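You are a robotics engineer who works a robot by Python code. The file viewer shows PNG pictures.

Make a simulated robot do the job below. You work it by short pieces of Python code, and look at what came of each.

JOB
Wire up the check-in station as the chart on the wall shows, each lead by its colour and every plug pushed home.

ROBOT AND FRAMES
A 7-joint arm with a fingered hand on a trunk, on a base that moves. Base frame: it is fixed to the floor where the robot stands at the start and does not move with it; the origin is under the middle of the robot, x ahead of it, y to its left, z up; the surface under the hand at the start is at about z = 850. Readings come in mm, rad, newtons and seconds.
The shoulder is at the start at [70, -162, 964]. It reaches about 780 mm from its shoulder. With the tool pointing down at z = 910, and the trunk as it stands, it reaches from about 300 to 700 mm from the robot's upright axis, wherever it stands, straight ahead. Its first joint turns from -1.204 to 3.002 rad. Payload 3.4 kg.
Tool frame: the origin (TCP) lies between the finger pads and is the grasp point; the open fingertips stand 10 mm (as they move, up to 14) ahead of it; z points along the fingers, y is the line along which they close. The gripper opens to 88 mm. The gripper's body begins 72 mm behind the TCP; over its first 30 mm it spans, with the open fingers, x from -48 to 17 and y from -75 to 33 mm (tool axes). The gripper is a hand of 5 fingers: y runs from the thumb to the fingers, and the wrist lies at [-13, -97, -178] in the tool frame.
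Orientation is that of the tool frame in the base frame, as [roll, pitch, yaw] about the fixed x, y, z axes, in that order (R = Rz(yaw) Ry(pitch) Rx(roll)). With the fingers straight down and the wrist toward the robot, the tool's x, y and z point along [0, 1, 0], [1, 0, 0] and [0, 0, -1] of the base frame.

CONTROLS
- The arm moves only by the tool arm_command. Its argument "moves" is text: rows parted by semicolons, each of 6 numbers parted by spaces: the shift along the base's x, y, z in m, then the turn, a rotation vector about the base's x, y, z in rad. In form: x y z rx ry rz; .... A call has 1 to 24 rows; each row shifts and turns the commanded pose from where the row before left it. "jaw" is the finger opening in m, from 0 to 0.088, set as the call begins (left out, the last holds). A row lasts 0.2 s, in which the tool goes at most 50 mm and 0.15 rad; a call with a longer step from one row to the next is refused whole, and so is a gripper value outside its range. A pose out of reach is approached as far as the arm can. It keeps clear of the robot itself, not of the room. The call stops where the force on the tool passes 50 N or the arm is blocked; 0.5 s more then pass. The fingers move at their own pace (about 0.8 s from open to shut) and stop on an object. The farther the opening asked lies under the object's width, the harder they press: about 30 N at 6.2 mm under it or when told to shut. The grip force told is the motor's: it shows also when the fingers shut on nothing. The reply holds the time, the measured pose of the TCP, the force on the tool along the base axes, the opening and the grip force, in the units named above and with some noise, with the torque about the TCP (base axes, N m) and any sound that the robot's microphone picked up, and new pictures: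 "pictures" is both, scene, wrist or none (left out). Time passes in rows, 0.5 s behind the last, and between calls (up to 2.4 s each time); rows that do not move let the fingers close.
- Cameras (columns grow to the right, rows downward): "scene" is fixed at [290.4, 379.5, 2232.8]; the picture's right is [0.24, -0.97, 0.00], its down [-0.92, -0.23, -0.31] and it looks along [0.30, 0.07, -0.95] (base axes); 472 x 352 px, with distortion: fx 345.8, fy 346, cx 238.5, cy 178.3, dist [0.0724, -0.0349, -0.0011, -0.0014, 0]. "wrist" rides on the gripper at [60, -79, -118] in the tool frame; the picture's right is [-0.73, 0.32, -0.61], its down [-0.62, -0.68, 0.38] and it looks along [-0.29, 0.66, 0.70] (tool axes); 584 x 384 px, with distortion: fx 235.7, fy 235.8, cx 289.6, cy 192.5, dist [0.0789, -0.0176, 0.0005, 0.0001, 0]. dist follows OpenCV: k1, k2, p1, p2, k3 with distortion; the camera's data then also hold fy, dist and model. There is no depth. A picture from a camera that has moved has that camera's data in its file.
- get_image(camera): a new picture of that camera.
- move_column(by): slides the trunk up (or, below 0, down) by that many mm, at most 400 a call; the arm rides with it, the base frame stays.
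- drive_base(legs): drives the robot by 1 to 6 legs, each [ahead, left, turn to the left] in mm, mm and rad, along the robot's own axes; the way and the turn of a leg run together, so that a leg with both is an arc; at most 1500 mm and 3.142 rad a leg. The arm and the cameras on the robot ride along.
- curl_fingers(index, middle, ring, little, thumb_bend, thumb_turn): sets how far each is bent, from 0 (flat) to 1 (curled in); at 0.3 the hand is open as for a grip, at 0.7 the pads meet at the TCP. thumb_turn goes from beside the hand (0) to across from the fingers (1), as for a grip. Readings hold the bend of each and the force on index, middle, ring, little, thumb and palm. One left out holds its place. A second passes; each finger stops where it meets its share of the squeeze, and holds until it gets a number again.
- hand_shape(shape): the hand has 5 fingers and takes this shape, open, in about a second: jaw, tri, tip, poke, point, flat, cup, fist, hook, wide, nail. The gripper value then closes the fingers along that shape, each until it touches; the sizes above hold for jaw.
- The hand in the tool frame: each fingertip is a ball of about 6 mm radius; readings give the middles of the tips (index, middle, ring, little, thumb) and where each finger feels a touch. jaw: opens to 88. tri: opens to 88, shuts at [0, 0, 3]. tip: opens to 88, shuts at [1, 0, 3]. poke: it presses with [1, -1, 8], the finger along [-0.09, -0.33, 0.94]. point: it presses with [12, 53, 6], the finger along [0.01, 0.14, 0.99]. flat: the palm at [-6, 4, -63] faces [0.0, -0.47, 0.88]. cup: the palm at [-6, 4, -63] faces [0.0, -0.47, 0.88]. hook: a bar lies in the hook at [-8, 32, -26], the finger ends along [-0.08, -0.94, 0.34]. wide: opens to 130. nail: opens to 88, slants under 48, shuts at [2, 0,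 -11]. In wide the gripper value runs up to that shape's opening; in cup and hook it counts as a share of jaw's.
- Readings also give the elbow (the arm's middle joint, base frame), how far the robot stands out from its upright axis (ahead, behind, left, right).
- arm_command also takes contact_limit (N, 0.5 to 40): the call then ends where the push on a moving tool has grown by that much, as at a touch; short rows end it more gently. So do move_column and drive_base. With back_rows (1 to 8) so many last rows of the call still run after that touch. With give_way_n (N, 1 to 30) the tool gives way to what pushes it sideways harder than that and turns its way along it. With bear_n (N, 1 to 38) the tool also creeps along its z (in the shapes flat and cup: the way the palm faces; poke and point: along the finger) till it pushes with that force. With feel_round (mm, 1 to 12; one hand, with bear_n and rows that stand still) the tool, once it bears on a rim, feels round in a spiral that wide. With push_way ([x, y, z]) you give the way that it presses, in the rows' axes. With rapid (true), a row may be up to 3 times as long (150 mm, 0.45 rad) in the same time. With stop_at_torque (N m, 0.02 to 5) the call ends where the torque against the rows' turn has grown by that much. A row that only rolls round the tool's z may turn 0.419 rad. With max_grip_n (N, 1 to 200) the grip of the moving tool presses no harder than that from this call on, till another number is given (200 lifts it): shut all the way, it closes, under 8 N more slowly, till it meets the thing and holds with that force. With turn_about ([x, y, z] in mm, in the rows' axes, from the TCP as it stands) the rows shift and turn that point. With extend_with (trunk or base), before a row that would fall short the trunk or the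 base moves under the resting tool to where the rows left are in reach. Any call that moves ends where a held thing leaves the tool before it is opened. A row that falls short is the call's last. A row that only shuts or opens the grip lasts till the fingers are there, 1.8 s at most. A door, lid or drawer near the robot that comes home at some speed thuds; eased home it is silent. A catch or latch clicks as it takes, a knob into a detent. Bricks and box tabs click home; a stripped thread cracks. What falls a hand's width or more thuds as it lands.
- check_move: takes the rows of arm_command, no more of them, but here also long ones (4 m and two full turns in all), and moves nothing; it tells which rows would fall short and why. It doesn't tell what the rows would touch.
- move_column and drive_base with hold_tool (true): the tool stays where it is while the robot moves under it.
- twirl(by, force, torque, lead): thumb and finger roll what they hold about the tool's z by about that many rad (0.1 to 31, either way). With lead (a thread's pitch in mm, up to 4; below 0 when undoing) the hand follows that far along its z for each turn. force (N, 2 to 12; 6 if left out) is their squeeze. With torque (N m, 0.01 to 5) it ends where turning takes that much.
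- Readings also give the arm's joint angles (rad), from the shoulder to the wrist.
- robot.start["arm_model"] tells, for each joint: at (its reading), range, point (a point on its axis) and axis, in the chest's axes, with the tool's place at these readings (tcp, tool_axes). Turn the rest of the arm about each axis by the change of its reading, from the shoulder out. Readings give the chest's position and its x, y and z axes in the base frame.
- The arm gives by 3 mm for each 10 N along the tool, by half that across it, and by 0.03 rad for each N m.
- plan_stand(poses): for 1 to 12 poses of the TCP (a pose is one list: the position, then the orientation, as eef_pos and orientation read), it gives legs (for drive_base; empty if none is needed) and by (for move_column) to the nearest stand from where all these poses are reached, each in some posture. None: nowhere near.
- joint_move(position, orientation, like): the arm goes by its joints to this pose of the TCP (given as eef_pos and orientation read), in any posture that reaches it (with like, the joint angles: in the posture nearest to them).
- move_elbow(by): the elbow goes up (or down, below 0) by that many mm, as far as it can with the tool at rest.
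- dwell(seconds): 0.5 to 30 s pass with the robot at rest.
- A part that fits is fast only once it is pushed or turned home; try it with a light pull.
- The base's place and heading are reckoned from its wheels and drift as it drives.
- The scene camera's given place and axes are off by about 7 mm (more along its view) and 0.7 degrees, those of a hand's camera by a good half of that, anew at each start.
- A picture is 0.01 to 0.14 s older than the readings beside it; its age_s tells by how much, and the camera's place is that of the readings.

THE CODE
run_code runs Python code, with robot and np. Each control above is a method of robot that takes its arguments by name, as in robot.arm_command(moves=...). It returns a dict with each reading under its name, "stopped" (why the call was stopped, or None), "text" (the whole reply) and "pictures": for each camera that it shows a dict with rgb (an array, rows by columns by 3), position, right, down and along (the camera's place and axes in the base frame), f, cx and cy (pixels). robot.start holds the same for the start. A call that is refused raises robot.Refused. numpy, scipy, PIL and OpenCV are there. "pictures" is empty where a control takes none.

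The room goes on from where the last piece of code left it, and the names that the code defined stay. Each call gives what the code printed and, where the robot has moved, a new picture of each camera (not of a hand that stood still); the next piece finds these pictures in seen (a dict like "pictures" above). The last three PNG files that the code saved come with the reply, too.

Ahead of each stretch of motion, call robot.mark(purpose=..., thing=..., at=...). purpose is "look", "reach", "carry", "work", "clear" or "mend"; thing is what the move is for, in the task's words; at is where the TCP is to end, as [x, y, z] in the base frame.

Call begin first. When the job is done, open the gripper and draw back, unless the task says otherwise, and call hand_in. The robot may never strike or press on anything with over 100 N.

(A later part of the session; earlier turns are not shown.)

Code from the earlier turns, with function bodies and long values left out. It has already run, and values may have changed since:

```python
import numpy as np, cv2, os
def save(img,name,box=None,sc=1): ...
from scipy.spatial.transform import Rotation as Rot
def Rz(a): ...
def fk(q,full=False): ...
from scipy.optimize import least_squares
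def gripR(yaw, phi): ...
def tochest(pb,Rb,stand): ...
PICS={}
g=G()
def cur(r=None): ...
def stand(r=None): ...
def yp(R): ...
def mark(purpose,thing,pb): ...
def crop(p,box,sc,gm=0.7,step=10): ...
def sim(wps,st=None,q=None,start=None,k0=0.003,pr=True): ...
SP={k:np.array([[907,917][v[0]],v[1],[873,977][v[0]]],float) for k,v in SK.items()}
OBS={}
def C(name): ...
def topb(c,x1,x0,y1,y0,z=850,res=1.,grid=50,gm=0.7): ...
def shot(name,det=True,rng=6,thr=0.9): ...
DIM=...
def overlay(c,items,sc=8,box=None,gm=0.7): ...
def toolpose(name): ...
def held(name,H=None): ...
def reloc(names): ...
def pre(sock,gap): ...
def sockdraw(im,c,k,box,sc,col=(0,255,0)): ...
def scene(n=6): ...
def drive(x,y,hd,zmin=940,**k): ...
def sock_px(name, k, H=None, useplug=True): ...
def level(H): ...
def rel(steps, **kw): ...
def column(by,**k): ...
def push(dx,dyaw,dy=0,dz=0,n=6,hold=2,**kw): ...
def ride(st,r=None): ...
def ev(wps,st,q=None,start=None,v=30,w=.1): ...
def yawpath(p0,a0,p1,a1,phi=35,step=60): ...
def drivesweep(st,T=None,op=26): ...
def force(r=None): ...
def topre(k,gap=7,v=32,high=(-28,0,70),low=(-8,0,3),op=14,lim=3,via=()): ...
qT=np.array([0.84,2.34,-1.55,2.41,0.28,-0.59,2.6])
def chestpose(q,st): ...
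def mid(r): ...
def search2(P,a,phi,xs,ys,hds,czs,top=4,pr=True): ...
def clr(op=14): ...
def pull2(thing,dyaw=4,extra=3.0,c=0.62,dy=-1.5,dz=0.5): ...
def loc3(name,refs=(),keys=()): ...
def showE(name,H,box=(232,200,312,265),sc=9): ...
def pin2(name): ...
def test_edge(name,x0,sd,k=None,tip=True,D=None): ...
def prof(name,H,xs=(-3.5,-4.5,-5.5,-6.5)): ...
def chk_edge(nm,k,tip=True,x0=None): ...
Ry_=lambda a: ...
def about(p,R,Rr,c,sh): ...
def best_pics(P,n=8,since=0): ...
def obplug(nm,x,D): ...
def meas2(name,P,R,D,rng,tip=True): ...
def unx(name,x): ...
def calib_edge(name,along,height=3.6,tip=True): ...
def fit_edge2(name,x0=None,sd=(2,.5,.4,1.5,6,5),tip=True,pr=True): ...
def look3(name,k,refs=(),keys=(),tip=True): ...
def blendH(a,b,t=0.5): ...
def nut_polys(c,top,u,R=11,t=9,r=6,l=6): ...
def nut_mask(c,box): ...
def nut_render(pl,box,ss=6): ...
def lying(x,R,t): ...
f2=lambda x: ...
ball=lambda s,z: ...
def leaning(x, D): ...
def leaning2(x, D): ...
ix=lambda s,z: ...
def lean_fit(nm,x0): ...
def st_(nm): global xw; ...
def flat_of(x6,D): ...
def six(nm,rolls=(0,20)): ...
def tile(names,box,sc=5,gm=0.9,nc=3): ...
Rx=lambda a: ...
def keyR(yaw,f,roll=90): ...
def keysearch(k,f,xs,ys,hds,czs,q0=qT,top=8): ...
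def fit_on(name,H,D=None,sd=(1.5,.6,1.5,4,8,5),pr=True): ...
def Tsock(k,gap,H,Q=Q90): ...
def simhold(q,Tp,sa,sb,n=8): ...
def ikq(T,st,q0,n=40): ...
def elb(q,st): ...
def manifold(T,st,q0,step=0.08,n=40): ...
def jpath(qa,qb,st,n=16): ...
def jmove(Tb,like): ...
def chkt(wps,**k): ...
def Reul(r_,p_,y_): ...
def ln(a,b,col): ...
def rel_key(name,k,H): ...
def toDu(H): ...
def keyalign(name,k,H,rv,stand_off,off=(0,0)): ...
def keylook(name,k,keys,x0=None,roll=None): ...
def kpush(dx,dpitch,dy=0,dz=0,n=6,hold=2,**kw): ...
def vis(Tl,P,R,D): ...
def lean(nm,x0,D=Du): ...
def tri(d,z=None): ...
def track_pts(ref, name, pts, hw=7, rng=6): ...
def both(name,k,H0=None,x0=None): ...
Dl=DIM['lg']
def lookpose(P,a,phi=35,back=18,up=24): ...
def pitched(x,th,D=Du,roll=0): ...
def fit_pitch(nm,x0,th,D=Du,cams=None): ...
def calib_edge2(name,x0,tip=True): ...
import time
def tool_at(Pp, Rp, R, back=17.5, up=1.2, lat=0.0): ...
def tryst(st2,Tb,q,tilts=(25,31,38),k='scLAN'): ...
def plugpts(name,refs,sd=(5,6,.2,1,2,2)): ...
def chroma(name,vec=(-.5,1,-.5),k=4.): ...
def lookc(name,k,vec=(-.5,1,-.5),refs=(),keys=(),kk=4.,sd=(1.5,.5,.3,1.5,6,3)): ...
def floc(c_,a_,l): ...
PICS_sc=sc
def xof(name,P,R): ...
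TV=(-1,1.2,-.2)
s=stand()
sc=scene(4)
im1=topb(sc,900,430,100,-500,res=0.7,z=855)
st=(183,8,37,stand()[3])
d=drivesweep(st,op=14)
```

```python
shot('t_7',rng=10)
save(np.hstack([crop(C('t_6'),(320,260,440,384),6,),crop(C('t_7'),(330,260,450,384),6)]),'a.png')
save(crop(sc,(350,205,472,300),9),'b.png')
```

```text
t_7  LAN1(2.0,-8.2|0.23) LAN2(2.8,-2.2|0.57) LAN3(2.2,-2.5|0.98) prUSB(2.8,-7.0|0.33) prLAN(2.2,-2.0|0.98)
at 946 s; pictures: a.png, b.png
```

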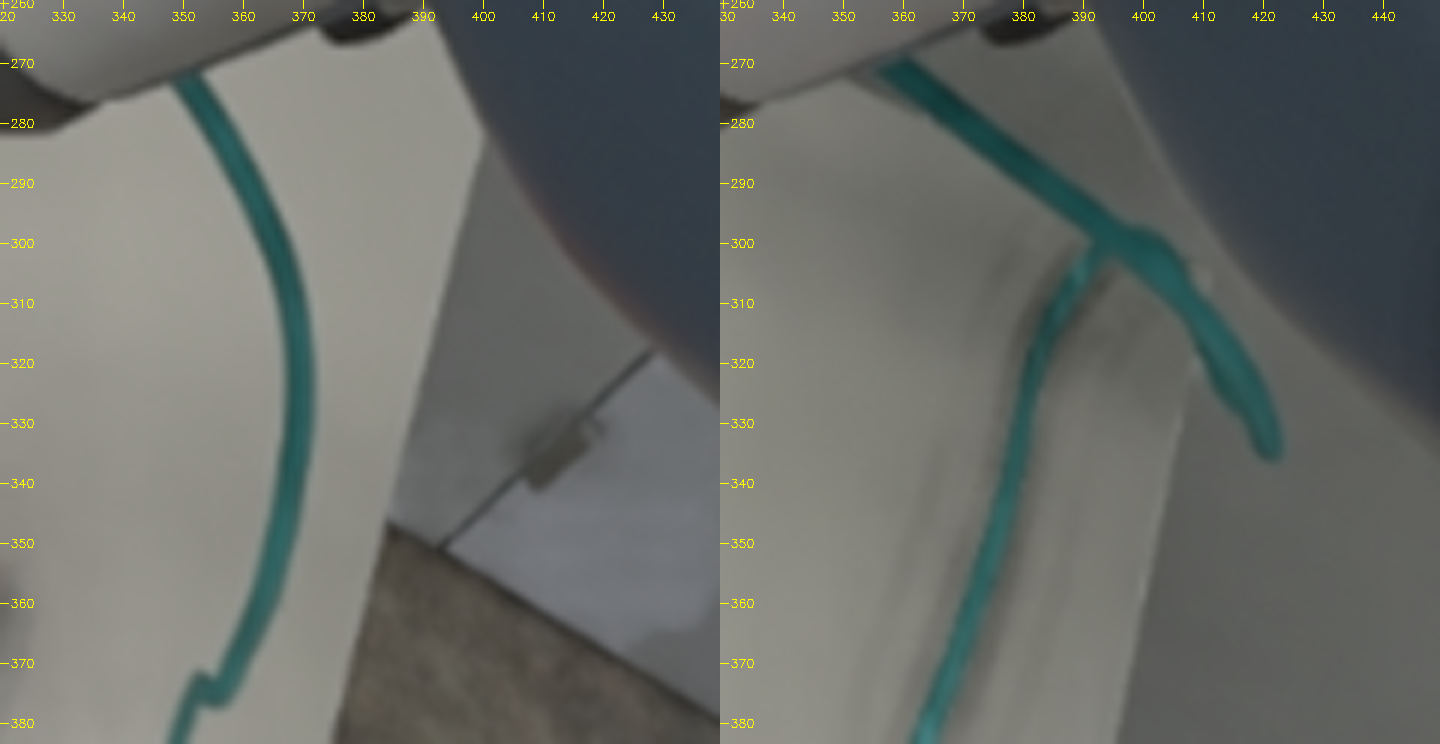

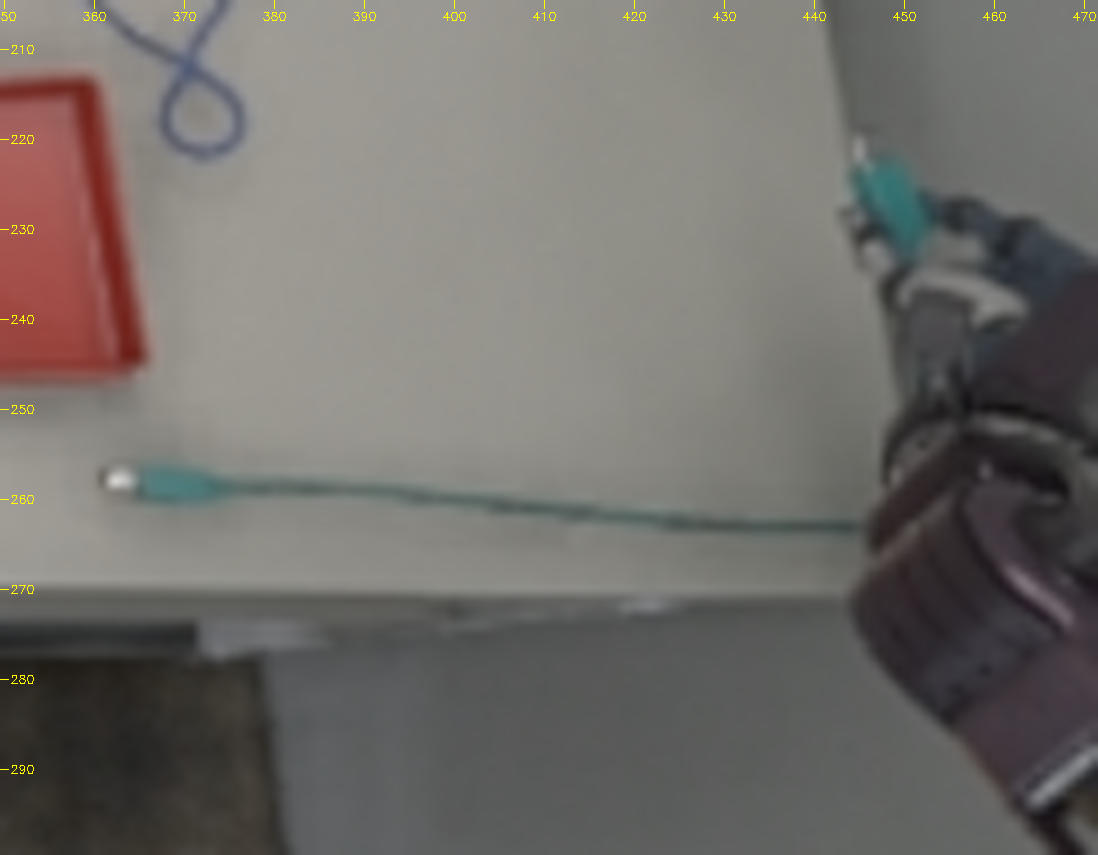

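```python
reloc(['t_7']); print(stand())
Hc=fit_edge2(chroma('t_7',TV,3.),sd=(1.5,.5,.4,2,6,5),tip=False); g.H=level(Hc); Tp=pre('LAN3',7); print(yp(Tp[1]))
for st in [(185,8,37,1192),(185,35,36,1192),(185,50,33,1192),(185,30,32,1192),(185,10,30,1192),(185,60,36,1192)]:
    s=ride(st); out=[]
    for tilt in (30,36,40):
        T=(SP['LAN3']+[-19,0,3],gripR(-5,tilt))
        o=ev([(T[0]+[-80,-5,90],T[1]),(T[0]+[-30,0,8],T[1]),T],st,start=s); el=fk(o[-1][3],True)[2][3]@Rz(np.radians(st[2])).T+[st[0],st[1],st[3]]
        out.append('%d: e%.0f m%.2f q4 %.2f el%d'%(tilt,max(a[0] for a in o),min(a[1] for a in o),o[-1][3][3],el[1]))
    print(st,s[0].round(),out)
```

```text
odo 2.89 [16.2 -1.9  0. ] rms 0.23
(np.float64(20.371532755684477), np.float64(3.7223925652273095), np.float64(38.18957784513442), 1193.6)
   edge2 t_7_c 21 [-18.6   0.1   2.1  -0.1   4.2   2.5] +- [0.2 0.3 0.4 2.  2.3 1.3] med 0.09 px
(np.float64(-2.5), np.float64(39.2), np.float64(0.2))
(185, 8, 37, 1192) [ 743. -396. 1071.] ['30: e0 m0.25 q4 1.01 el-287', '36: e0 m0.16 q4 1.09 el-292', '40: e0 m0.03 q4 1.13 el-294']
(185, 35, 36, 1192) [ 736. -379. 1071.] ['30: e0 m0.25 q4 0.90 el-261', '36: e0 m0.21 q4 0.99 el-268', '40: e0 m0.07 q4 1.04 el-271']
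(185, 50, 33, 1192) [ 713. -392. 1071.] ['30: e0 m0.25 q4 0.82 el-251', '36: e0 m0.25 q4 0.92 el-260', '40: e0 m0.14 q4 0.97 el-263']
(185, 30, 32, 1192) [ 706. -421. 1071.] ['30: e0 m0.24 q4 0.90 el-274', '36: e0 m0.25 q4 1.00 el-282', '40: e0 m0.13 q4 1.04 el-285']
(185, 10, 30, 1192) [ 689. -459. 1071.] ['30: e0 m0.14 q4 0.96 el-295', '36: e0 m0.18 q4 1.05 el-304', '40: e0 m0.14 q4 1.10 el-307']
(185, 60, 36, 1192) [ 736. -354. 1071.] ['30: e0 m0.25 q4 0.78 el-233', '36: e0 m0.25 q4 0.88 el-242', '40: e0 m0.10 q4 0.93 el-244']
at 946 s; pictures: none, as the robot has not moved
```

```python
st=(185,45,33,stand()[3]); d=drivesweep(st,op=14); assert d>30
drive(*st[:3])
shot('t_8',rng=12); print(OBS['t_8'].keys()); reloc(['t_8']); print(stand(),cur()[0].round())
Hc=fit_edge2(chroma('t_8',TV,3.),sd=(1.5,.5,.4,2,6,5),tip=False); g.H=level(Hc); Tp=pre('LAN3',7); print(Tp[0].round(1),yp(Tp[1]))
sc=scene(4); save(topb(sc,900,430,100,-500,res=0.7,z=855),'a.png')
```

```text
drive: clearance (108, 'rwall', 6, [713.0, -397.0, 1072.0]) base x max 185 hand [[586.0, -389.0, 1072.0], [655.0, -392.0, 1072.0], [713.0, -397.0, 1072.0]]
t 947.6 tcp [ 714.5 -400.3 1070.4] yaw/tilt/roll [7.1, 41.9, -0.2] F [-0.   0.4 -0.3] w 9.9 gf 10.9 q [ 0.95  2.31 -1.42  2.01  0.71 -0.83  2.62] stop: None
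     touch: [[0.3, 7.6, 2.9], -, -, -, [1.0, -7.9, 3.5]]
     stops so far: 1, the hardest at 54 N
   stand [ 183.1   39.9   32.6 1193.6]
t_8  LAN2(-1.8,-1.0|0.33) LAN3(-2.2,-1.2|0.96) prUSB(-1.5,9.8|0.31) prLAN(-2.0,-1.0|0.98)
dict_keys(['LAN3', 'prLAN'])
   odo 2.87 [17.   0.1  0. ] rms 0.27
(np.float64(183.957822723445), np.float64(41.7659209545565), np.float64(32.56069375398826), 1193.6) [ 715. -399. 1070.]
   edge2 t_8_c 21 [-18.5   0.3   2.1  -0.1   3.5   2.3] +- [0.2 0.3 0.4 2.  2.3 1.3] med 0.09 px
[ 865.8 -386.1  879.7] (np.float64(-2.3), np.float64(38.5), np.float64(0.1))
at 948 s; pictures: scene, wrist, a.png
```

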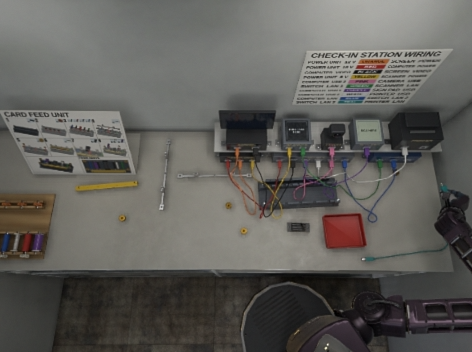

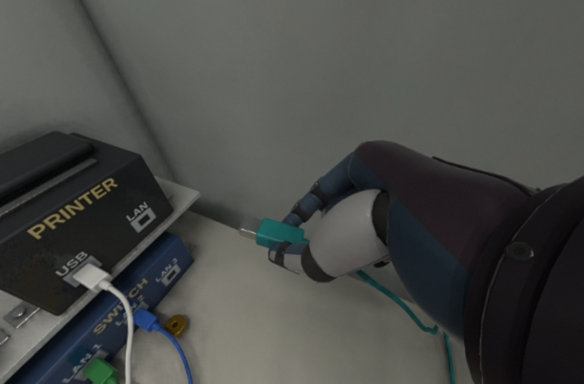

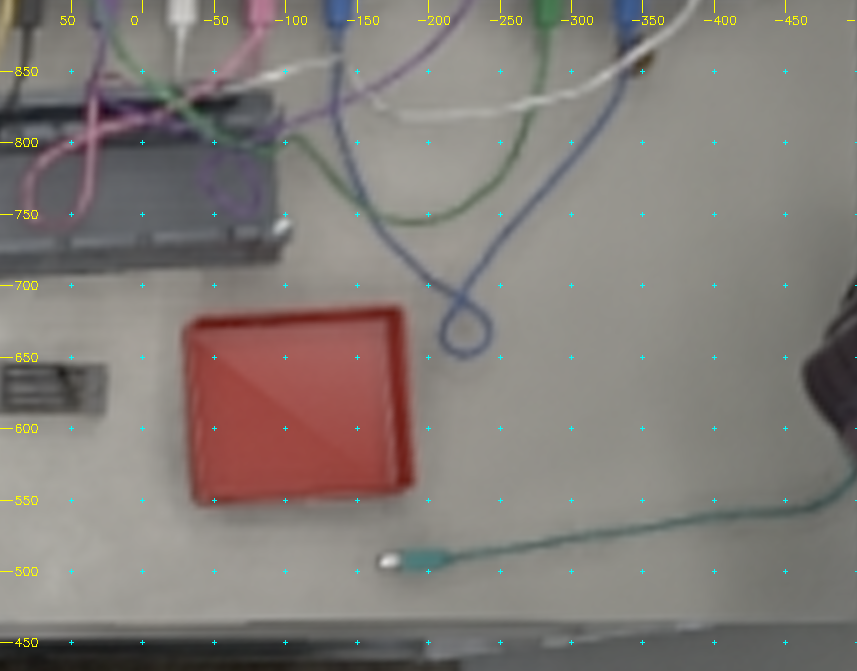

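```python
mark('carry','teal plug to SWITCH LAN 3',Tp[0])
sim([(Tp[0]+[-90,-6,70],Tp[1]),(Tp[0]+[-35,-2,8],Tp[1]),Tp,(Tp[0]+[20,0,0],Tp[1])])
topre('LAN3',gap=7,high=(-90,-6,65),low=(-32,-1,6),v=34)
im=lookc('t_9','LAN3',vec=TV,kk=3.,refs=(('LAN2',DIM['l']),),keys=('LAN3',),sd=(1.5,.5,.4,2,6,4)); print(OBS['t_9'].keys(),g.r['fingertips'][0],g.r['fingertips'][4]); save(im,'a.png')
print(sock_px('t_9','LAN3',g.Hc))
```

```text
[ 776. -392.  950.] err 0.0 marg 0.16 [ 1.03  1.87 -1.63  1.7   0.58 -1.01  2.85] elbow [ 446. -342. 1225.] low 1225.0
   [ 831. -388.  888.] err 0.0 marg 0.11 [ 1.04  1.6  -1.75  1.35  0.59 -0.88  2.89] elbow [ 508. -310. 1180.] low 1180.0
   [ 866. -386.  880.] err 0.0 marg 0.11 [ 1.04  1.47 -1.73  1.13  0.67 -0.82  2.8 ] elbow [ 533. -287. 1161.] low 1161.0
   [ 886. -386.  880.] err 0.0 marg 0.20 [ 1.05  1.4  -1.72  1.    0.73 -0.79  2.71] elbow [ 547. -273. 1150.] low 1150.0
   pre [ 865.8 -386.1  879.7] (np.float64(-2.3), np.float64(38.5), np.float64(0.1))
   clearance: {'switch': (9, 16, [887.0, -386.0, 880.0])}
t 950.6 tcp [ 864.5 -385.8  881.3] yaw/tilt/roll [-2.4, 38.7, 0.3] F [-0.9  0.8 -0.1] w 9.6 gf 10.7 q [ 0.95  1.49 -1.62  1.17  0.65 -0.84  2.8 ] stop: None
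     touch: [[-0.6, 7.4, 3.1], -, -, -, [-0.4, -7.8, 3.5]]
     joints allow a turn about the tool's z of: [1.047, -0.698]
     stops so far: 1, the hardest at 54 N
   loc2 t_9 0 [ 0.9 -0.6  0.5] [0.01 0.02 0.  ] rms 0.20
   edge2 t_9_c 5 [-18.2   0.2   2.1  -1.2   3.6   5.4] +- [0.4 0.5 0.4 2.  5.9 3.8] med 0.08 px
   [1 refs] tip-sock [-8.3  1.7  2.1] normal 0.4 [-1.3 -0.1  3. ] pinch [-38.4   0.7   4.1] tcp fused-read [ 0.3 -0.3  0.5]
dict_keys(['prLAN']) [0.4, 10.4, 3.3] [0.1, -12.1, 2.3]
(array([228.55883821, 231.83467672]), array([-4.22566216,  6.45246886]), np.float64(0.6761868340468802))
at 951 s; pictures: scene, wrist, a.png
```

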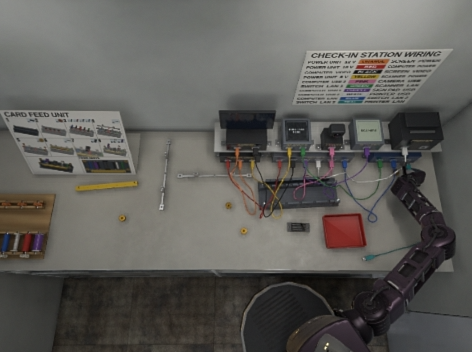

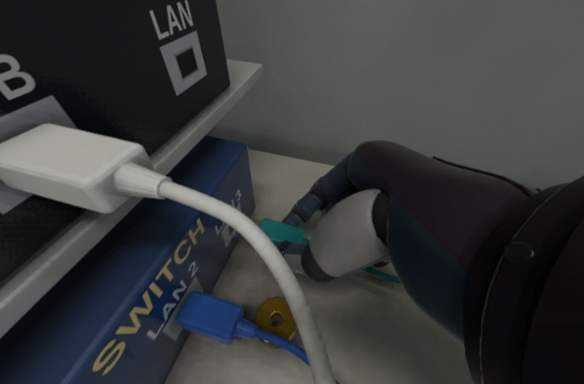

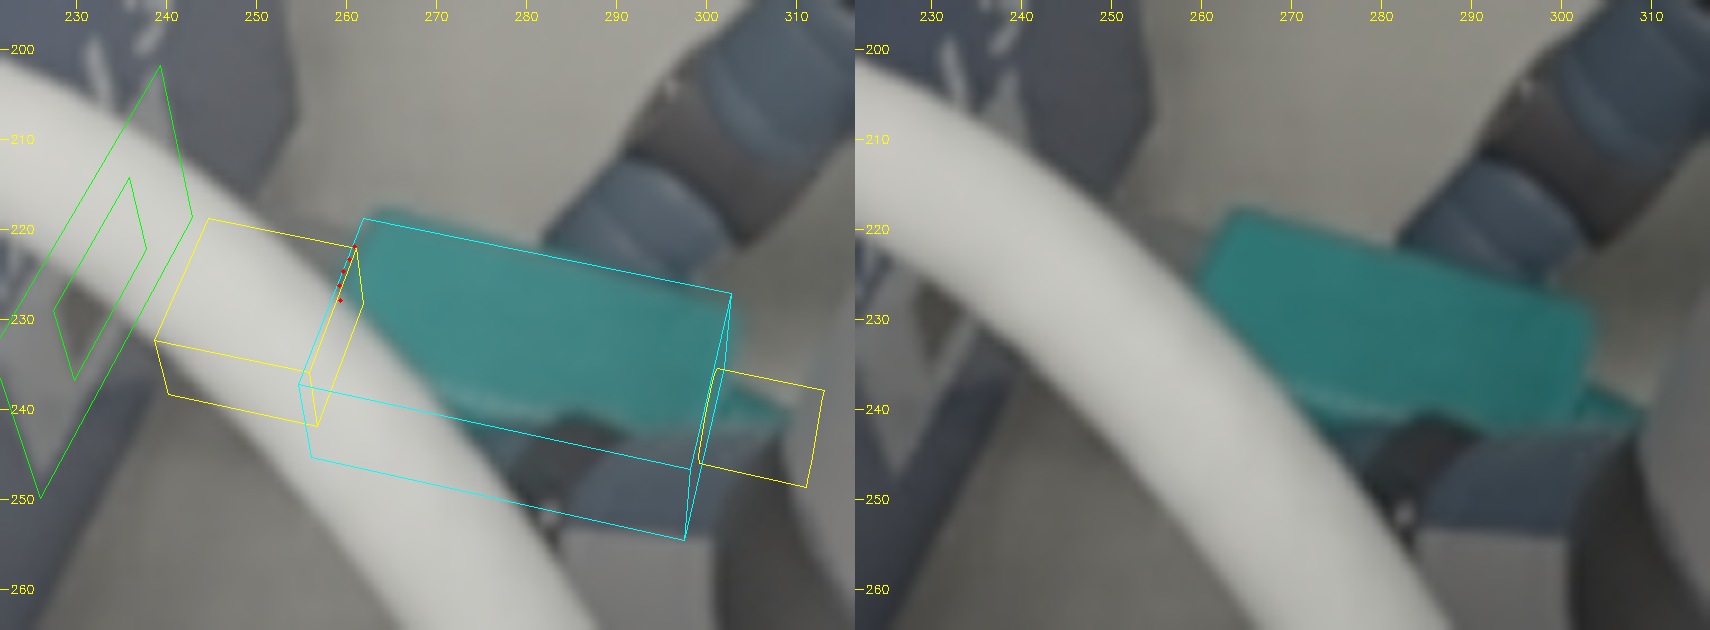

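```python
def shift_rot(n0,n1,mask,vec=TV):
    A=(PICS[n0]['rgb'].astype(float)@np.array(vec)); B=(PICS[n1]['rgb'].astype(float)@np.array(vec))
    from scipy.ndimage import map_coordinates
    ys,xs=np.nonzero(mask); cx,cy=xs.mean(),ys.mean()
    def f(x):
        c_,s_=np.cos(x[2]),np.sin(x[2]); u=cx+x[0]+c_*(xs-cx)-s_*(ys-cy); v=cy+x[1]+s_*(xs-cx)+c_*(ys-cy)
        return map_coordinates(B,[v,u],order=3)-(x[3]*A[ys,xs]+x[4]+x[5]*A[ys,xs]*(xs-cx)/20)
    s=least_squares(f,[0,0,0,1,0,0],loss='soft_l1',f_scale=3); return s.x[:2].round(2),np.degrees(s.x[2]).round(2),np.std(s.fun).round(2),(cx,cy)
M=np.zeros((384,584),np.uint8); cv2.fillPoly(M,[np.array([(259,213),(282,216),(282,226),(306,224),(306,234),(280,234),(264,226),(258,220)])],1)
print(shift_rot('t_8','t_9',M>0),shift_rot('t_7','t_8',M>0),shift_rot('t_5','t_8',M>0))
n=loc3('t_9',(('LAN2',DIM['l']),),('prLAN',)); print(n,(toolpose('t_9')[0]-cur()[0]).round(1))
for nm in ('t_7','t_8'):
    Hc=fit_edge2(chroma(nm,TV,3.),x0=[-18.4,.2,2.1,0,3.5,2.5],sd=(1.5,.5,.4,2,6,5),tip=False); P,R=held('t_9',Hc); d=P+R[:,0]*g.D['tl']-SP['LAN3']; print(d.round(1),Rot.from_matrix(R).as_euler('xyz',degrees=True).round(1))
box=(222,195,317,265); im=overlay(C('t_9'),[held('t_9',Hc)+(Dl,)],sc=9,box=box); sockdraw(im,C('t_9'),'LAN3',box,9)
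save(np.hstack([im,showE('t_8',Hc,box=box)]),'a.png')
```

```text
(array([-0.09, -0.03]), np.float64(-1.5), np.float64(0.86), (np.float64(280.83579638752053), np.float64(224.95566502463055))) (array([0.24, 0.08]), np.float64(0.56), np.float64(1.13), (np.float64(280.83579638752053), np.float64(224.95566502463055))) (array([-0.01,  0.05]), np.float64(2.54), np.float64(1.86), (np.float64(280.83579638752053), np.float64(224.95566502463055)))
   loc2 t_9 0 [ 1.2 -0.8 -0.3] [0.   0.02 0.01] rms 0.26
2 [ 0.5 -0.4 -0.3]
   edge2 t_7_c 21 [-18.6   0.2   2.1  -0.1   4.5   2.5] +- [0.2 0.3 0.4 2.  2.3 1.3] med 0.09 px
[-7.6 -0.1  0.8] [-0.   0.8  0.1]
   edge2 t_8_c 21 [-18.5   0.2   2.1  -0.1   3.3   2.4] +- [0.2 0.3 0.4 2.  2.3 1.3] med 0.09 px
[-7.7 -0.   1.5] [-0.1 -0.4  0. ]
at 951 s; pictures: a.png
```

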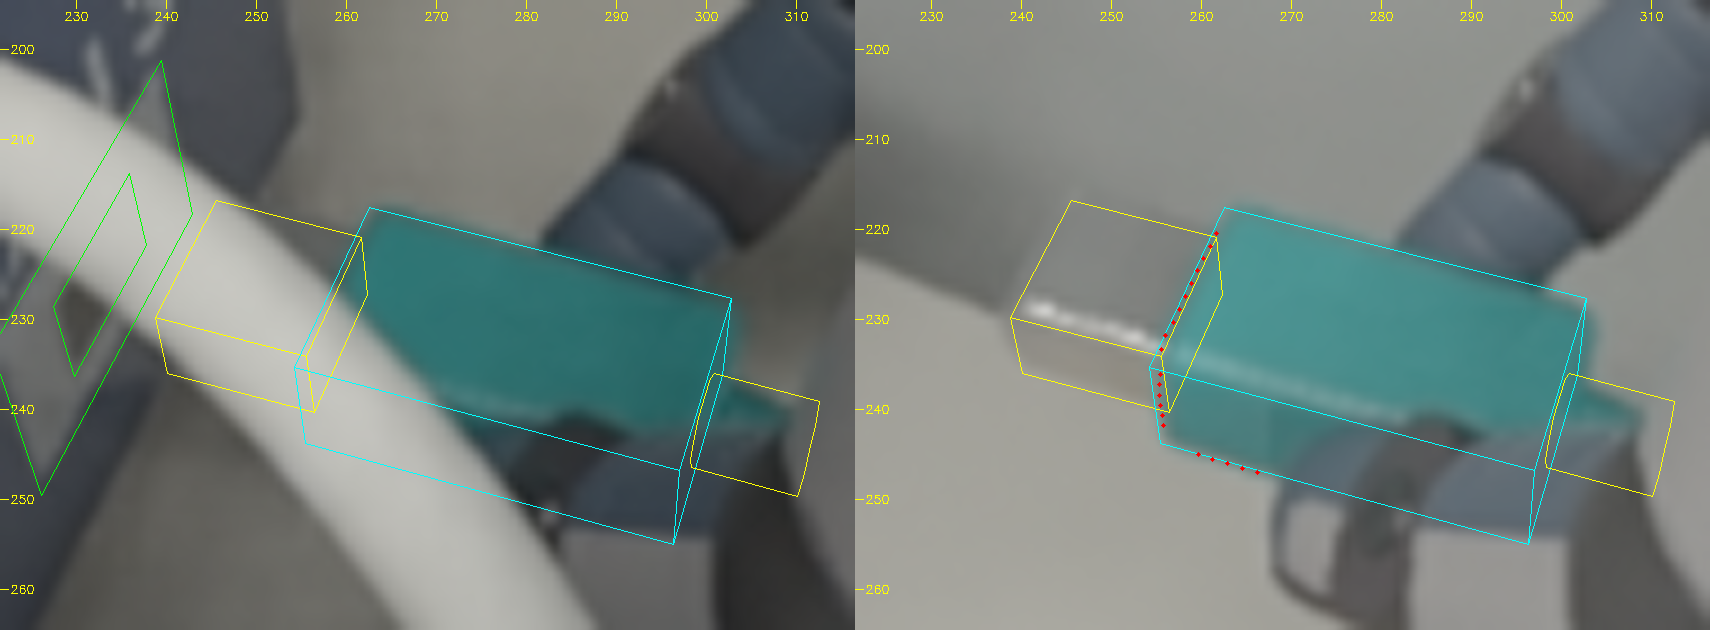

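```python
g.H=Hc; g.H8=Hc
mark('work','teal plug into SWITCH LAN 3',cur()[0]+[19,0,0])
r=rel([(2,0,-0.4),(2,0,-0.3)]+[(1.6,0,0)]*8,contact_limit=4.5,pictures='none')
def lookh(name,k,H,refs=(),keys=(),ref='t_8'):
    shot(name,det=False); n=loc3(name,refs,keys); P,R=held(name,H); d=P+R[:,0]*g.D['tl']-SP[k]
    print('   [%d refs] tip-sock (as gripped)'%n,d.round(1),Rot.from_matrix(R).as_euler('xyz',degrees=True).round(1),'pinch',(pin2(name)-SP[k]).round(1),'fused-read',(toolpose(name)[0]-cur()[0]).round(1))
    box=(222,195,317,265); im=overlay(C(name),[(P,R,g.D)],sc=9,box=box); sockdraw(im,C(name),k,box,9); return np.hstack([im,crop(C(name),box,9)])
save(lookh('t_10','LAN3',g.H8,refs=(('LAN2',DIM['l']),),keys=('prLAN',)),'a.png')
```

```text
t 953.5 tcp [ 879.2 -385.4  881.5] yaw/tilt/roll [-2.4, 38.7, 0.2] F [-2.  -0.9  0. ] w 9.5 gf 10.1 q [ 0.96  1.44 -1.61  1.06  0.69 -0.82  2.74] stop: stopped in row 10: the force on the tool changed by as much as was asked; the commanded pose now lies on the row's line, as far along as the tool got
     touch: [[-0.2, 8.4, 4.3], -, -, -, [0.3, -7.8, 1.8]]
     joints allow a turn about the tool's z of: [0.873, -0.873]
     stops so far: 1, the hardest at 54 N
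     stopped in row 10: the force on the tool changed by as much as was asked; the commanded pose now lies on the row's line, as far along as the tool got
    [10.9, 0.0, 0.1, 0.0, 9.8, 0.0] [0.4, 10.4, 3.3] [0.1, -12.1, 2.3]
   loc2 t_10 0 [ 0.1 -0.4  0.2] [0.01 0.   0.  ] rms 0.04
   [2 refs] tip-sock (as gripped) [ 7.  -0.2  1.4] [-0.1 -0.4 -0. ] pinch [-23.4   0.5   3.2] fused-read [ 0.5 -0.8 -0.6]
at 953 s; pictures: scene, wrist, a.png
```

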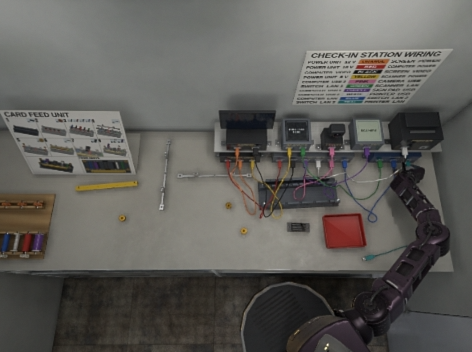

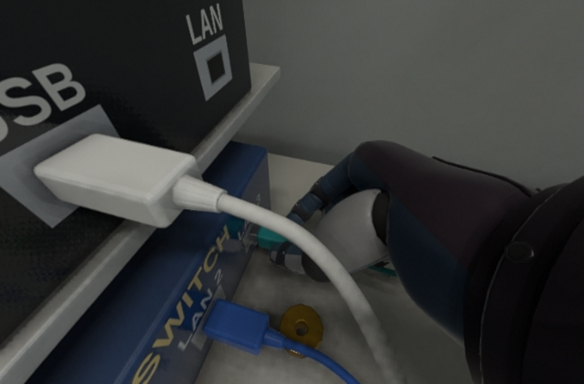

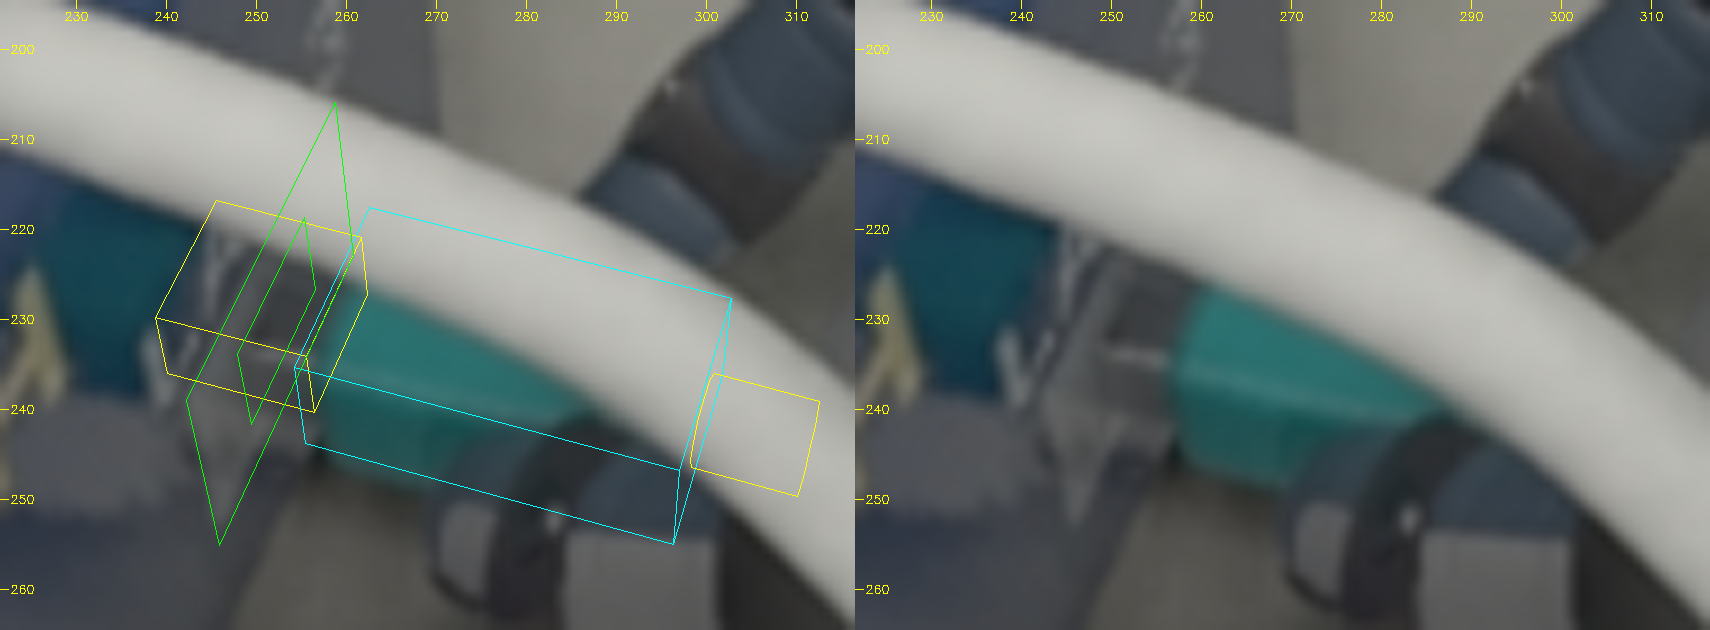

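```python
mark('work','teal plug: push home in SWITCH LAN 3',cur()[0]+[7,0,0])
r=push(12,-3.0,dy=1.8,dz=-2.2,n=8,hold=2,contact_limit=15,max_grip_n=14.5,jaw=0.0,pictures='none')
print('snap' in r['text'])
save(lookh('t_11','LAN3',g.H8,refs=(('LAN2',DIM['l']),),keys=('prLAN',)),'a.png'); print(force())
```

```text
t 955.6 tcp [ 887.5 -385.2  880.3] yaw/tilt/roll [-5.4, 38.2, -0.0] F [-12.6  -1.    0.7] w 10.3 gf 14.9 q [ 0.98  1.38 -1.59  0.96  0.73 -0.85  2.69] stop: None
     mean force: [-11.12, -2.96, 0.63]
     touch: [[0.9, 8.4, 2.1], -, -, -, [-0.6, -7.7, 1.2]]
     joints allow a turn about the tool's z of: [0.698, -1.047]
     heard: snap
     stops so far: 1, the hardest at 54 N
    [15.8, 0.1, 0.0, 0.1, 15.0, 0.0] [0.6, 11.4, 2.8] [-1.3, -10.7, 1.6] M [-0.024  0.035 -0.04 ]
   pinch [ 888.6 -385.7  878.4] line 0.4
True
   loc2 t_11 0 [ 0.6 -1.3 -0.2] [0.01 0.02 0.01] rms 0.21
   [2 refs] tip-sock (as gripped) [14.4 -1.5 -0.1] [-0.3  0.  -2.9] pinch [-16.8  -0.5   2.1] fused-read [-0.3 -0.7 -0.6]
[-11.48258029  -0.75256229   0.63      ]
at 956 s; pictures: scene, wrist, a.png
```

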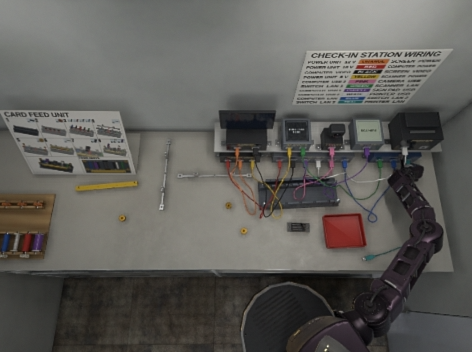

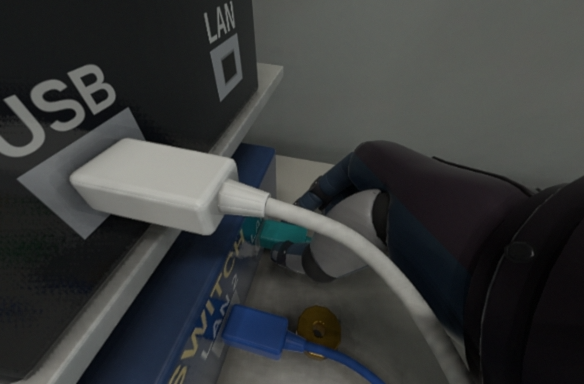

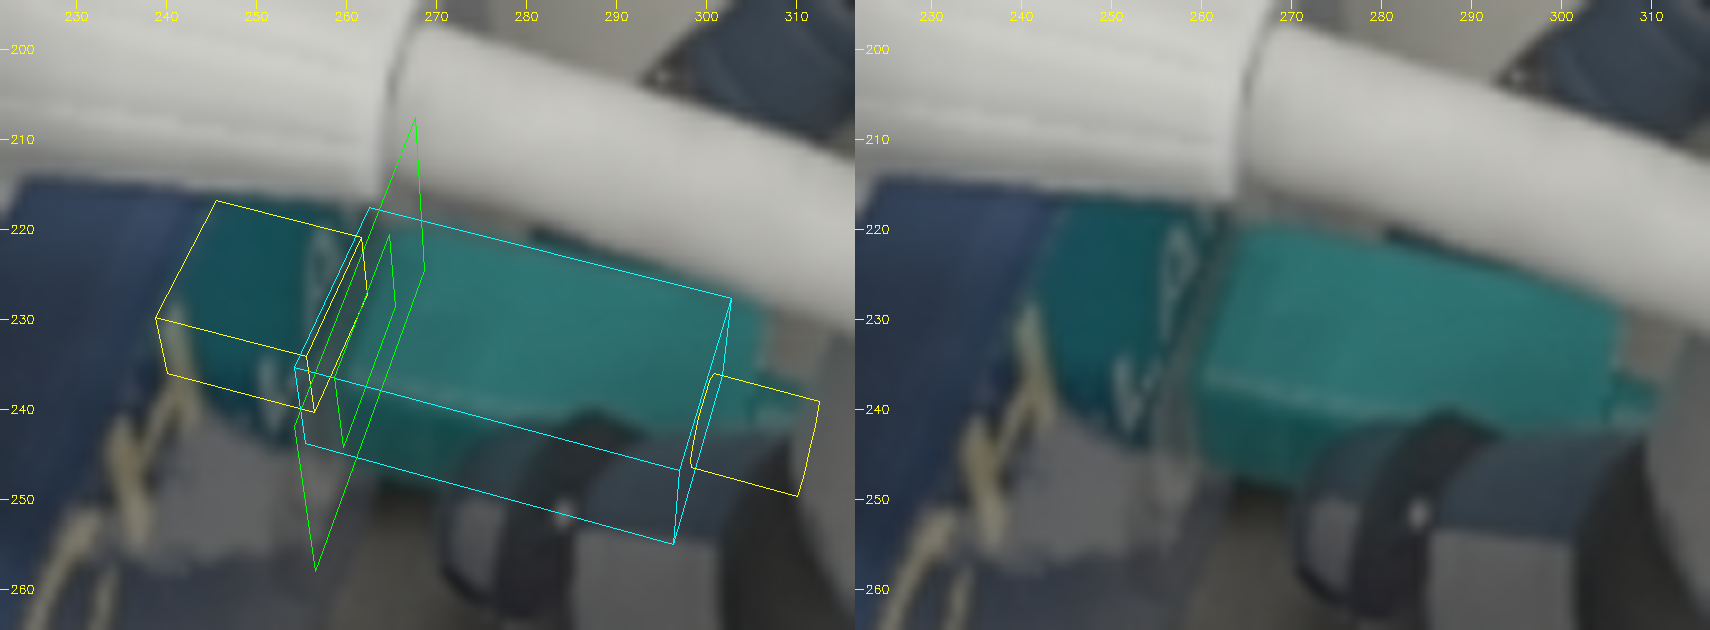

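```python
pull2('teal plug in SWITCH LAN 3',dyaw=3.5,extra=3.5,dy=-2.2,dz=1.5)
save(lookh('t_12','LAN3',g.H8,refs=(('LAN2',DIM['l']),),keys=('prLAN',)),'a.png')
sc=scene(8); PICS_sc=sc; save(topb(sc,640,440,-100,-400,res=0.3,z=855,grid=20),'b.png')
```

```text
t 956.9 tcp [ 883.7 -385.8  878.8] yaw/tilt/roll [-1.6, 38.4, -0.1] F [ 2.1 -1.7 -0.2] w 10.2 gf 14.8 q [ 0.95  1.43 -1.6   1.04  0.68 -0.8   2.72] stop: None
     mean force: [3.0, -1.27, -0.19]
     touch: [[1.9, 7.8, 2.9], -, -, -, [2.1, -8.1, 1.0]]
     joints allow a turn about the tool's z of: [0.698, -0.698]
     stops so far: 1, the hardest at 54 N
    [14.3, 0.0, 0.0, 0.1, 12.5, 0.1] [2.6, 10.9, 3.7] [2.8, -12.1, 1.6] M [-0.012 -0.008  0.   ]
   pinch [ 887.4 -385.3  878.4] line 1.2
   PULL [ 2.7 -1.8 -0.2] pinch moved -1.2
   loc2 t_12 0 [ 0.6 -0.5 -0.1] [ 0.01  0.01 -0.  ] rms 0.11
   [2 refs] tip-sock (as gripped) [10.9  0.7 -1.1] [-0.3 -0.2  0.8] pinch [-17.7   0.6   2.5] fused-read [ 0.  -0.1 -0.3]
at 957 s; pictures: scene, wrist, a.png, b.png
```

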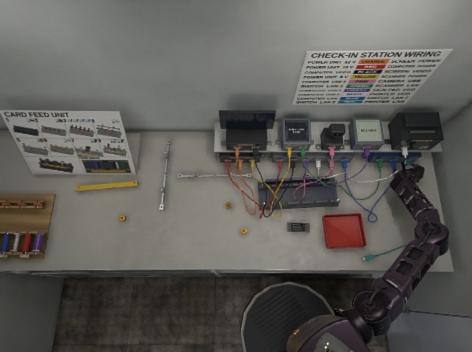

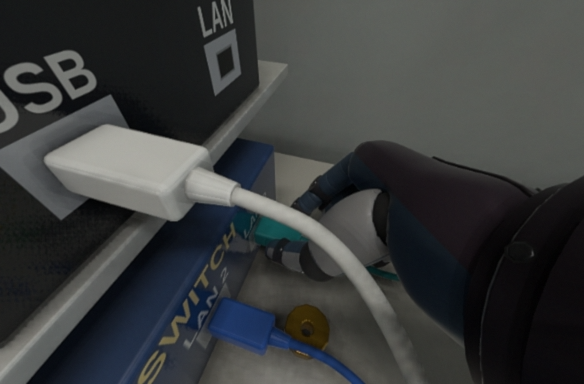

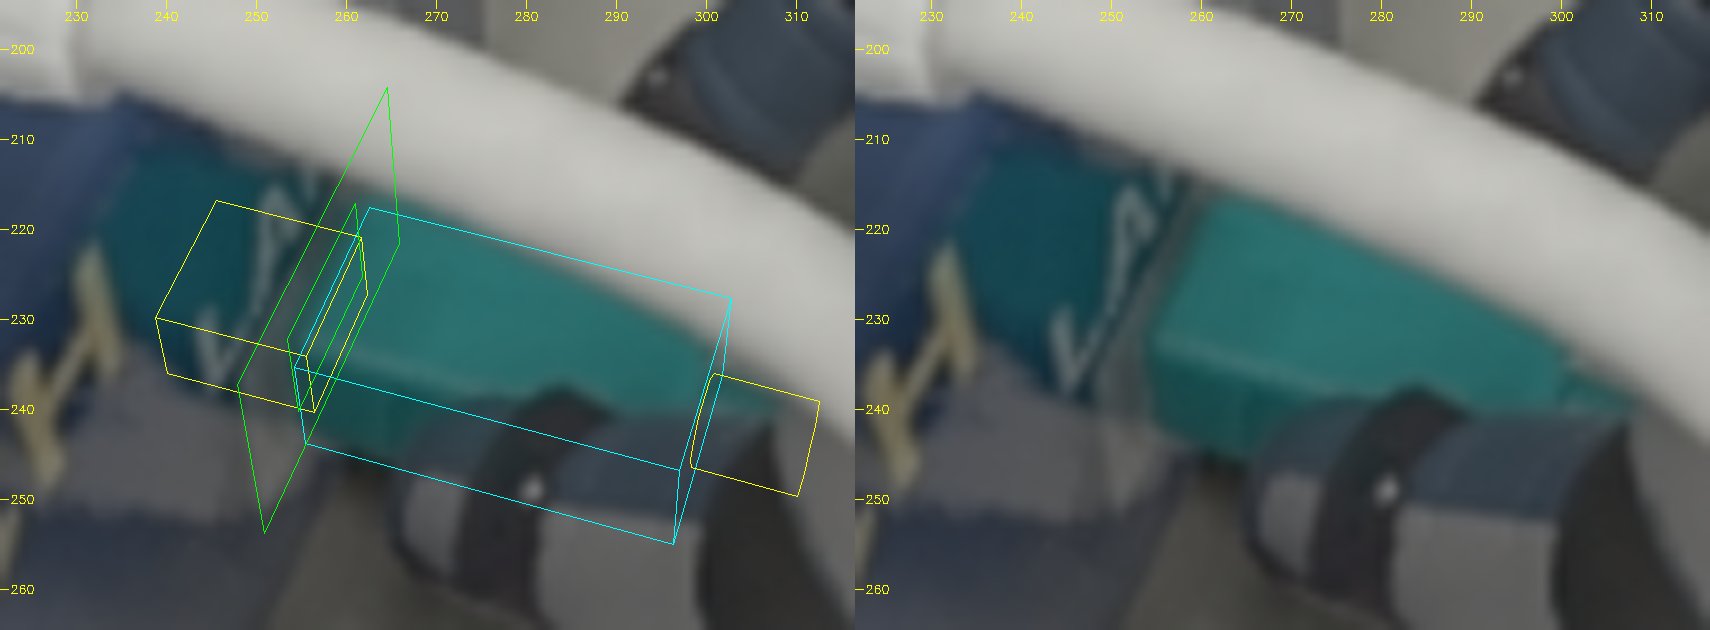

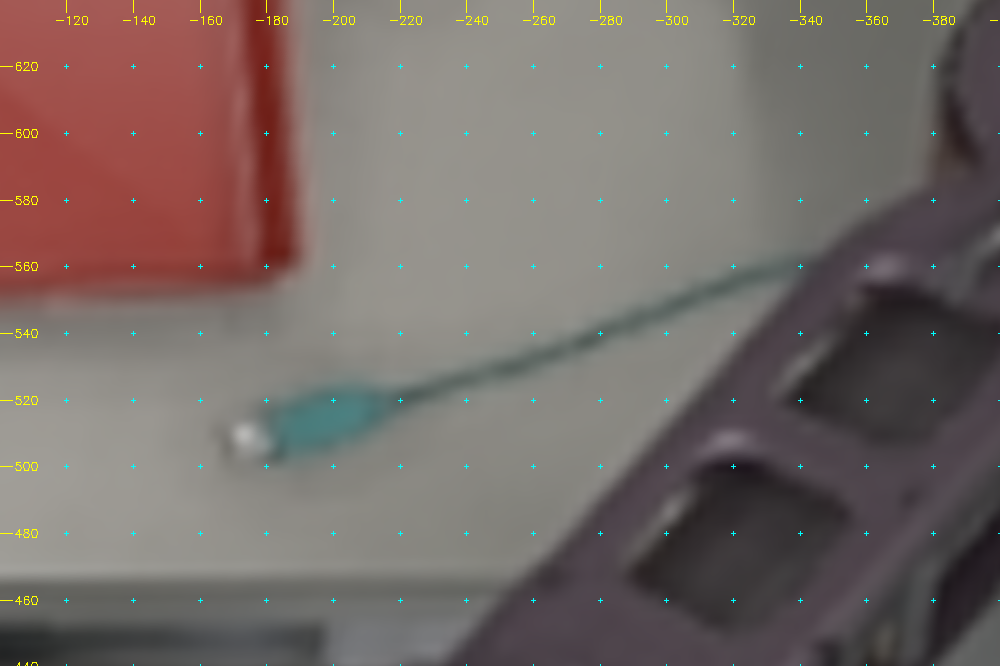

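```python
t0=time.time(); Pt2=(510,-182)
res=search2(Pt2,103,33,(0,40,80,120),(-80,-30,20,70),(25,33,42),(1193,),top=14); print(time.time()-t0)
k='prLAN'
for st in [(185,0,36,1193),(185,30,33,1193),(185,-20,38,1193),(185,10,33,1193)]:
    out=[]
    for tilt in (20,26,32,38):
        T=(SP[k]+[-19,0,3],gripR(-4,tilt)); s=chestpose(qT,st)
        wps=[(T[0]+[-70,20,60],T[1]),(T[0]+[-25,0,5],T[1]),T]
        o=ev(wps,st,q=qT,start=s); el=fk(o[-1][3],True)[2][3]@Rz(np.radians(st[2])).T+[st[0],st[1],st[3]]
        out.append('%d: e%.0f m%.2f q4 %.2f el%d'%(tilt,max(a[0] for a in o),min(a[1] for a in o[1:]) if len(o)>1 else -1,o[-1][3][3],el[1]))
    print(st,out)
```

```text
(510, -182) 103 39
     (0.42, (0, 70, 25, 1193), array([ 0.74,  1.66, -1.59,  1.48,  0.15,  0.5 ,  1.95]), -339)
     (0.37, (0, 20, 25, 1193), array([ 0.58,  1.65, -1.4 ,  1.64,  0.12,  0.32,  2.  ]), -388)
     (0.37, (40, 70, 25, 1193), array([ 1.04,  1.76, -1.92,  1.62,  0.16,  0.44,  1.87]), -343)
     (0.36, (0, 20, 33, 1193), array([ 1.21,  1.81, -2.06,  1.64,  0.18,  0.36,  1.91]), -367)
     (0.34, (0, 70, 33, 1193), array([ 1.23,  1.82, -2.13,  1.46,  0.19,  0.55,  1.89]), -319)
     (0.32, (0, -30, 33, 1193), array([ 1.22,  1.77, -2.04,  1.77,  0.19,  0.19,  1.92]), -416)
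     (0.31, (40, 20, 25, 1193), array([ 1.02,  1.74, -1.86,  1.78,  0.17,  0.26,  1.88]), -389)
     (0.31, (40, 20, 33, 1193), array([ 1.36,  1.93, -2.19,  1.77,  0.02,  0.31,  1.98]), -376)
     (0.31, (80, 70, 25, 1193), array([ 1.25,  1.88, -2.12,  1.75,  0.04,  0.4 ,  1.9 ]), -350)
     (0.3, (0, -30, 25, 1193), array([ 0.15,  1.61, -0.92,  1.76, -0.04,  0.14,  2.17]), -438)
     (0.29, (0, -30, 42, 1193), array([ 1.44,  2.  , -2.24,  1.76, -0.01,  0.25,  2.06]), -393)
     (0.29, (40, 70, 33, 1193), array([ 1.37,  1.96, -2.22,  1.6 ,  0.03,  0.49,  1.94]), -328)
     (0.28, (0, -80, 42, 1193), array([ 1.45,  1.94, -2.24,  1.88, -0.04,  0.07,  2.13]), -436)
     (0.27, (0, 20, 42, 1193), array([ 1.44,  2.04, -2.26,  1.61, -0.  ,  0.43,  2.03]), -347)
2.355173110961914
(185, 0, 36, 1193) ['20: e26 m0.12 q4 1.06 el-320', '26: e0 m0.12 q4 0.95 el-299', '32: e0 m0.21 q4 1.07 el-315', '38: e0 m0.22 q4 1.16 el-322']
(185, 30, 33, 1193) ['20: e34 m0.00 q4 0.62 el-232', '26: e0 m0.14 q4 0.81 el-265', '32: e0 m0.24 q4 0.94 el-288', '38: e0 m0.27 q4 1.05 el-299']
(185, -20, 38, 1193) ['20: e6 m0.00 q4 0.89 el-295', '26: e0 m0.12 q4 1.03 el-319', '32: e0 m0.19 q4 1.14 el-329', '38: e0 m0.19 q4 1.22 el-336']
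(185, 10, 33, 1193) ['20: e10 m0.00 q4 0.73 el-252', '26: e0 m0.09 q4 0.90 el-287', '32: e0 m0.17 q4 1.02 el-308', '38: e0 m0.20 q4 1.12 el-319']
at 957 s; pictures: none, as the robot has not moved
```

```python
p1,R1=cur()
Wr=[(p1+[-22,-2,14],R1),(p1+[-100,-4,75],gripR(0,34))]
for st in [stand(),(140,42,32.6,1193),(100,42,32.6,1193),(60,42,32.6,1193)]:
  for ph in (26,33):
    G,Lk=lookpose(Pt2,102,phi=ph,up=24)
    q0=sim(Wr,pr=False)[0]; pc,Rc=tochest(*Wr[-1],stand()); Rn=Rz(np.radians(st[2])); s=(Rn@pc+[st[0],st[1],st[3]],Rn@Rc)
    w=yawpath(s[0],0,Lk[0]+[10,-20,80],95,phi=ph,step=35)+[Lk,G]
    o=ev(w,st,q=q0,start=s); el=np.array([fk(k_[3],True)[2][3] for k_ in o])@Rz(np.radians(st[2])).T+[st[0],st[1],st[3]]
    print(np.round(st),ph,[(round(k_[0]),round(float(k_[1]),2)) for k_ in o],o[-1][3].round(2),int(el[:,1].min()))
    if st[0]>180: print('    ',chkt(Wr+w)[:300])
```

```text
[ 184.   42.   33. 1193.] 26 [(0, 0.32), (0, 0.15), (0, 0.0), (0, 0.0), (0, 0.16)] [ 1.34  2.35 -2.34  2.14 -0.2   0.17  1.81] -362
     every row is in reach
fingertips at the last pose, as now bent (base frame): [[533.0, -93.0, 860.0], [533.0, -127.0, 904.0], [537.0, -141.0, 902.0], [541.0, -151.0, 901.0], [511.0, -101.0, 861.0]]
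[ 184.   42.   33. 1193.] 33 [(0, 0.31), (0, 0.13), (2, 0.0), (2, 0.0), (0, 0.14)] [ 1.43  2.38 -2.37  2.05 -0.3   0.34  1.96] -361
     every row is in reach
fingertips at the last pose, as now bent (base frame): [[533.0, -92.0, 860.0], [535.0, -131.0, 900.0], [539.0, -145.0, 896.0], [543.0, -155.0, 894.0], [512.0, -101.0, 862.0]]
[ 140.   42.   33. 1193.] 26 [(0, 0.32), (0, 0.23), (0, 0.13), (0, 0.13), (0, 0.29)] [ 1.31  2.22 -2.26  2.07 -0.07  0.16  1.81] -365
[ 140.   42.   33. 1193.] 33 [(0, 0.32), (0, 0.21), (0, 0.13), (0, 0.13), (0, 0.25)] [ 1.43  2.25 -2.32  1.97 -0.22  0.32  1.99] -366
[ 100.   42.   33. 1193.] 26 [(0, 0.32), (0, 0.3), (0, 0.24), (0, 0.24), (0, 0.38)] [ 1.26  2.1  -2.19  1.98  0.06  0.16  1.77] -363
[ 100.   42.   33. 1193.] 33 [(0, 0.32), (0, 0.29), (0, 0.25), (0, 0.25), (0, 0.29)] [ 1.41  2.13 -2.27  1.89 -0.11  0.33  1.97] -365
[  60.   42.   33. 1193.] 26 [(0, 0.32), (0, 0.37), (0, 0.34), (0, 0.34), (0, 0.48)] [ 1.17  1.98 -2.08  1.87  0.24  0.19  1.7 ] -355
[  60.   42.   33. 1193.] 33 [(0, 0.32), (0, 0.36), (0, 0.35), (0, 0.36), (0, 0.35)] [ 1.35  2.   -2.21  1.78  0.03  0.35  1.92] -360
at 957 s; pictures: scene, wrist
```

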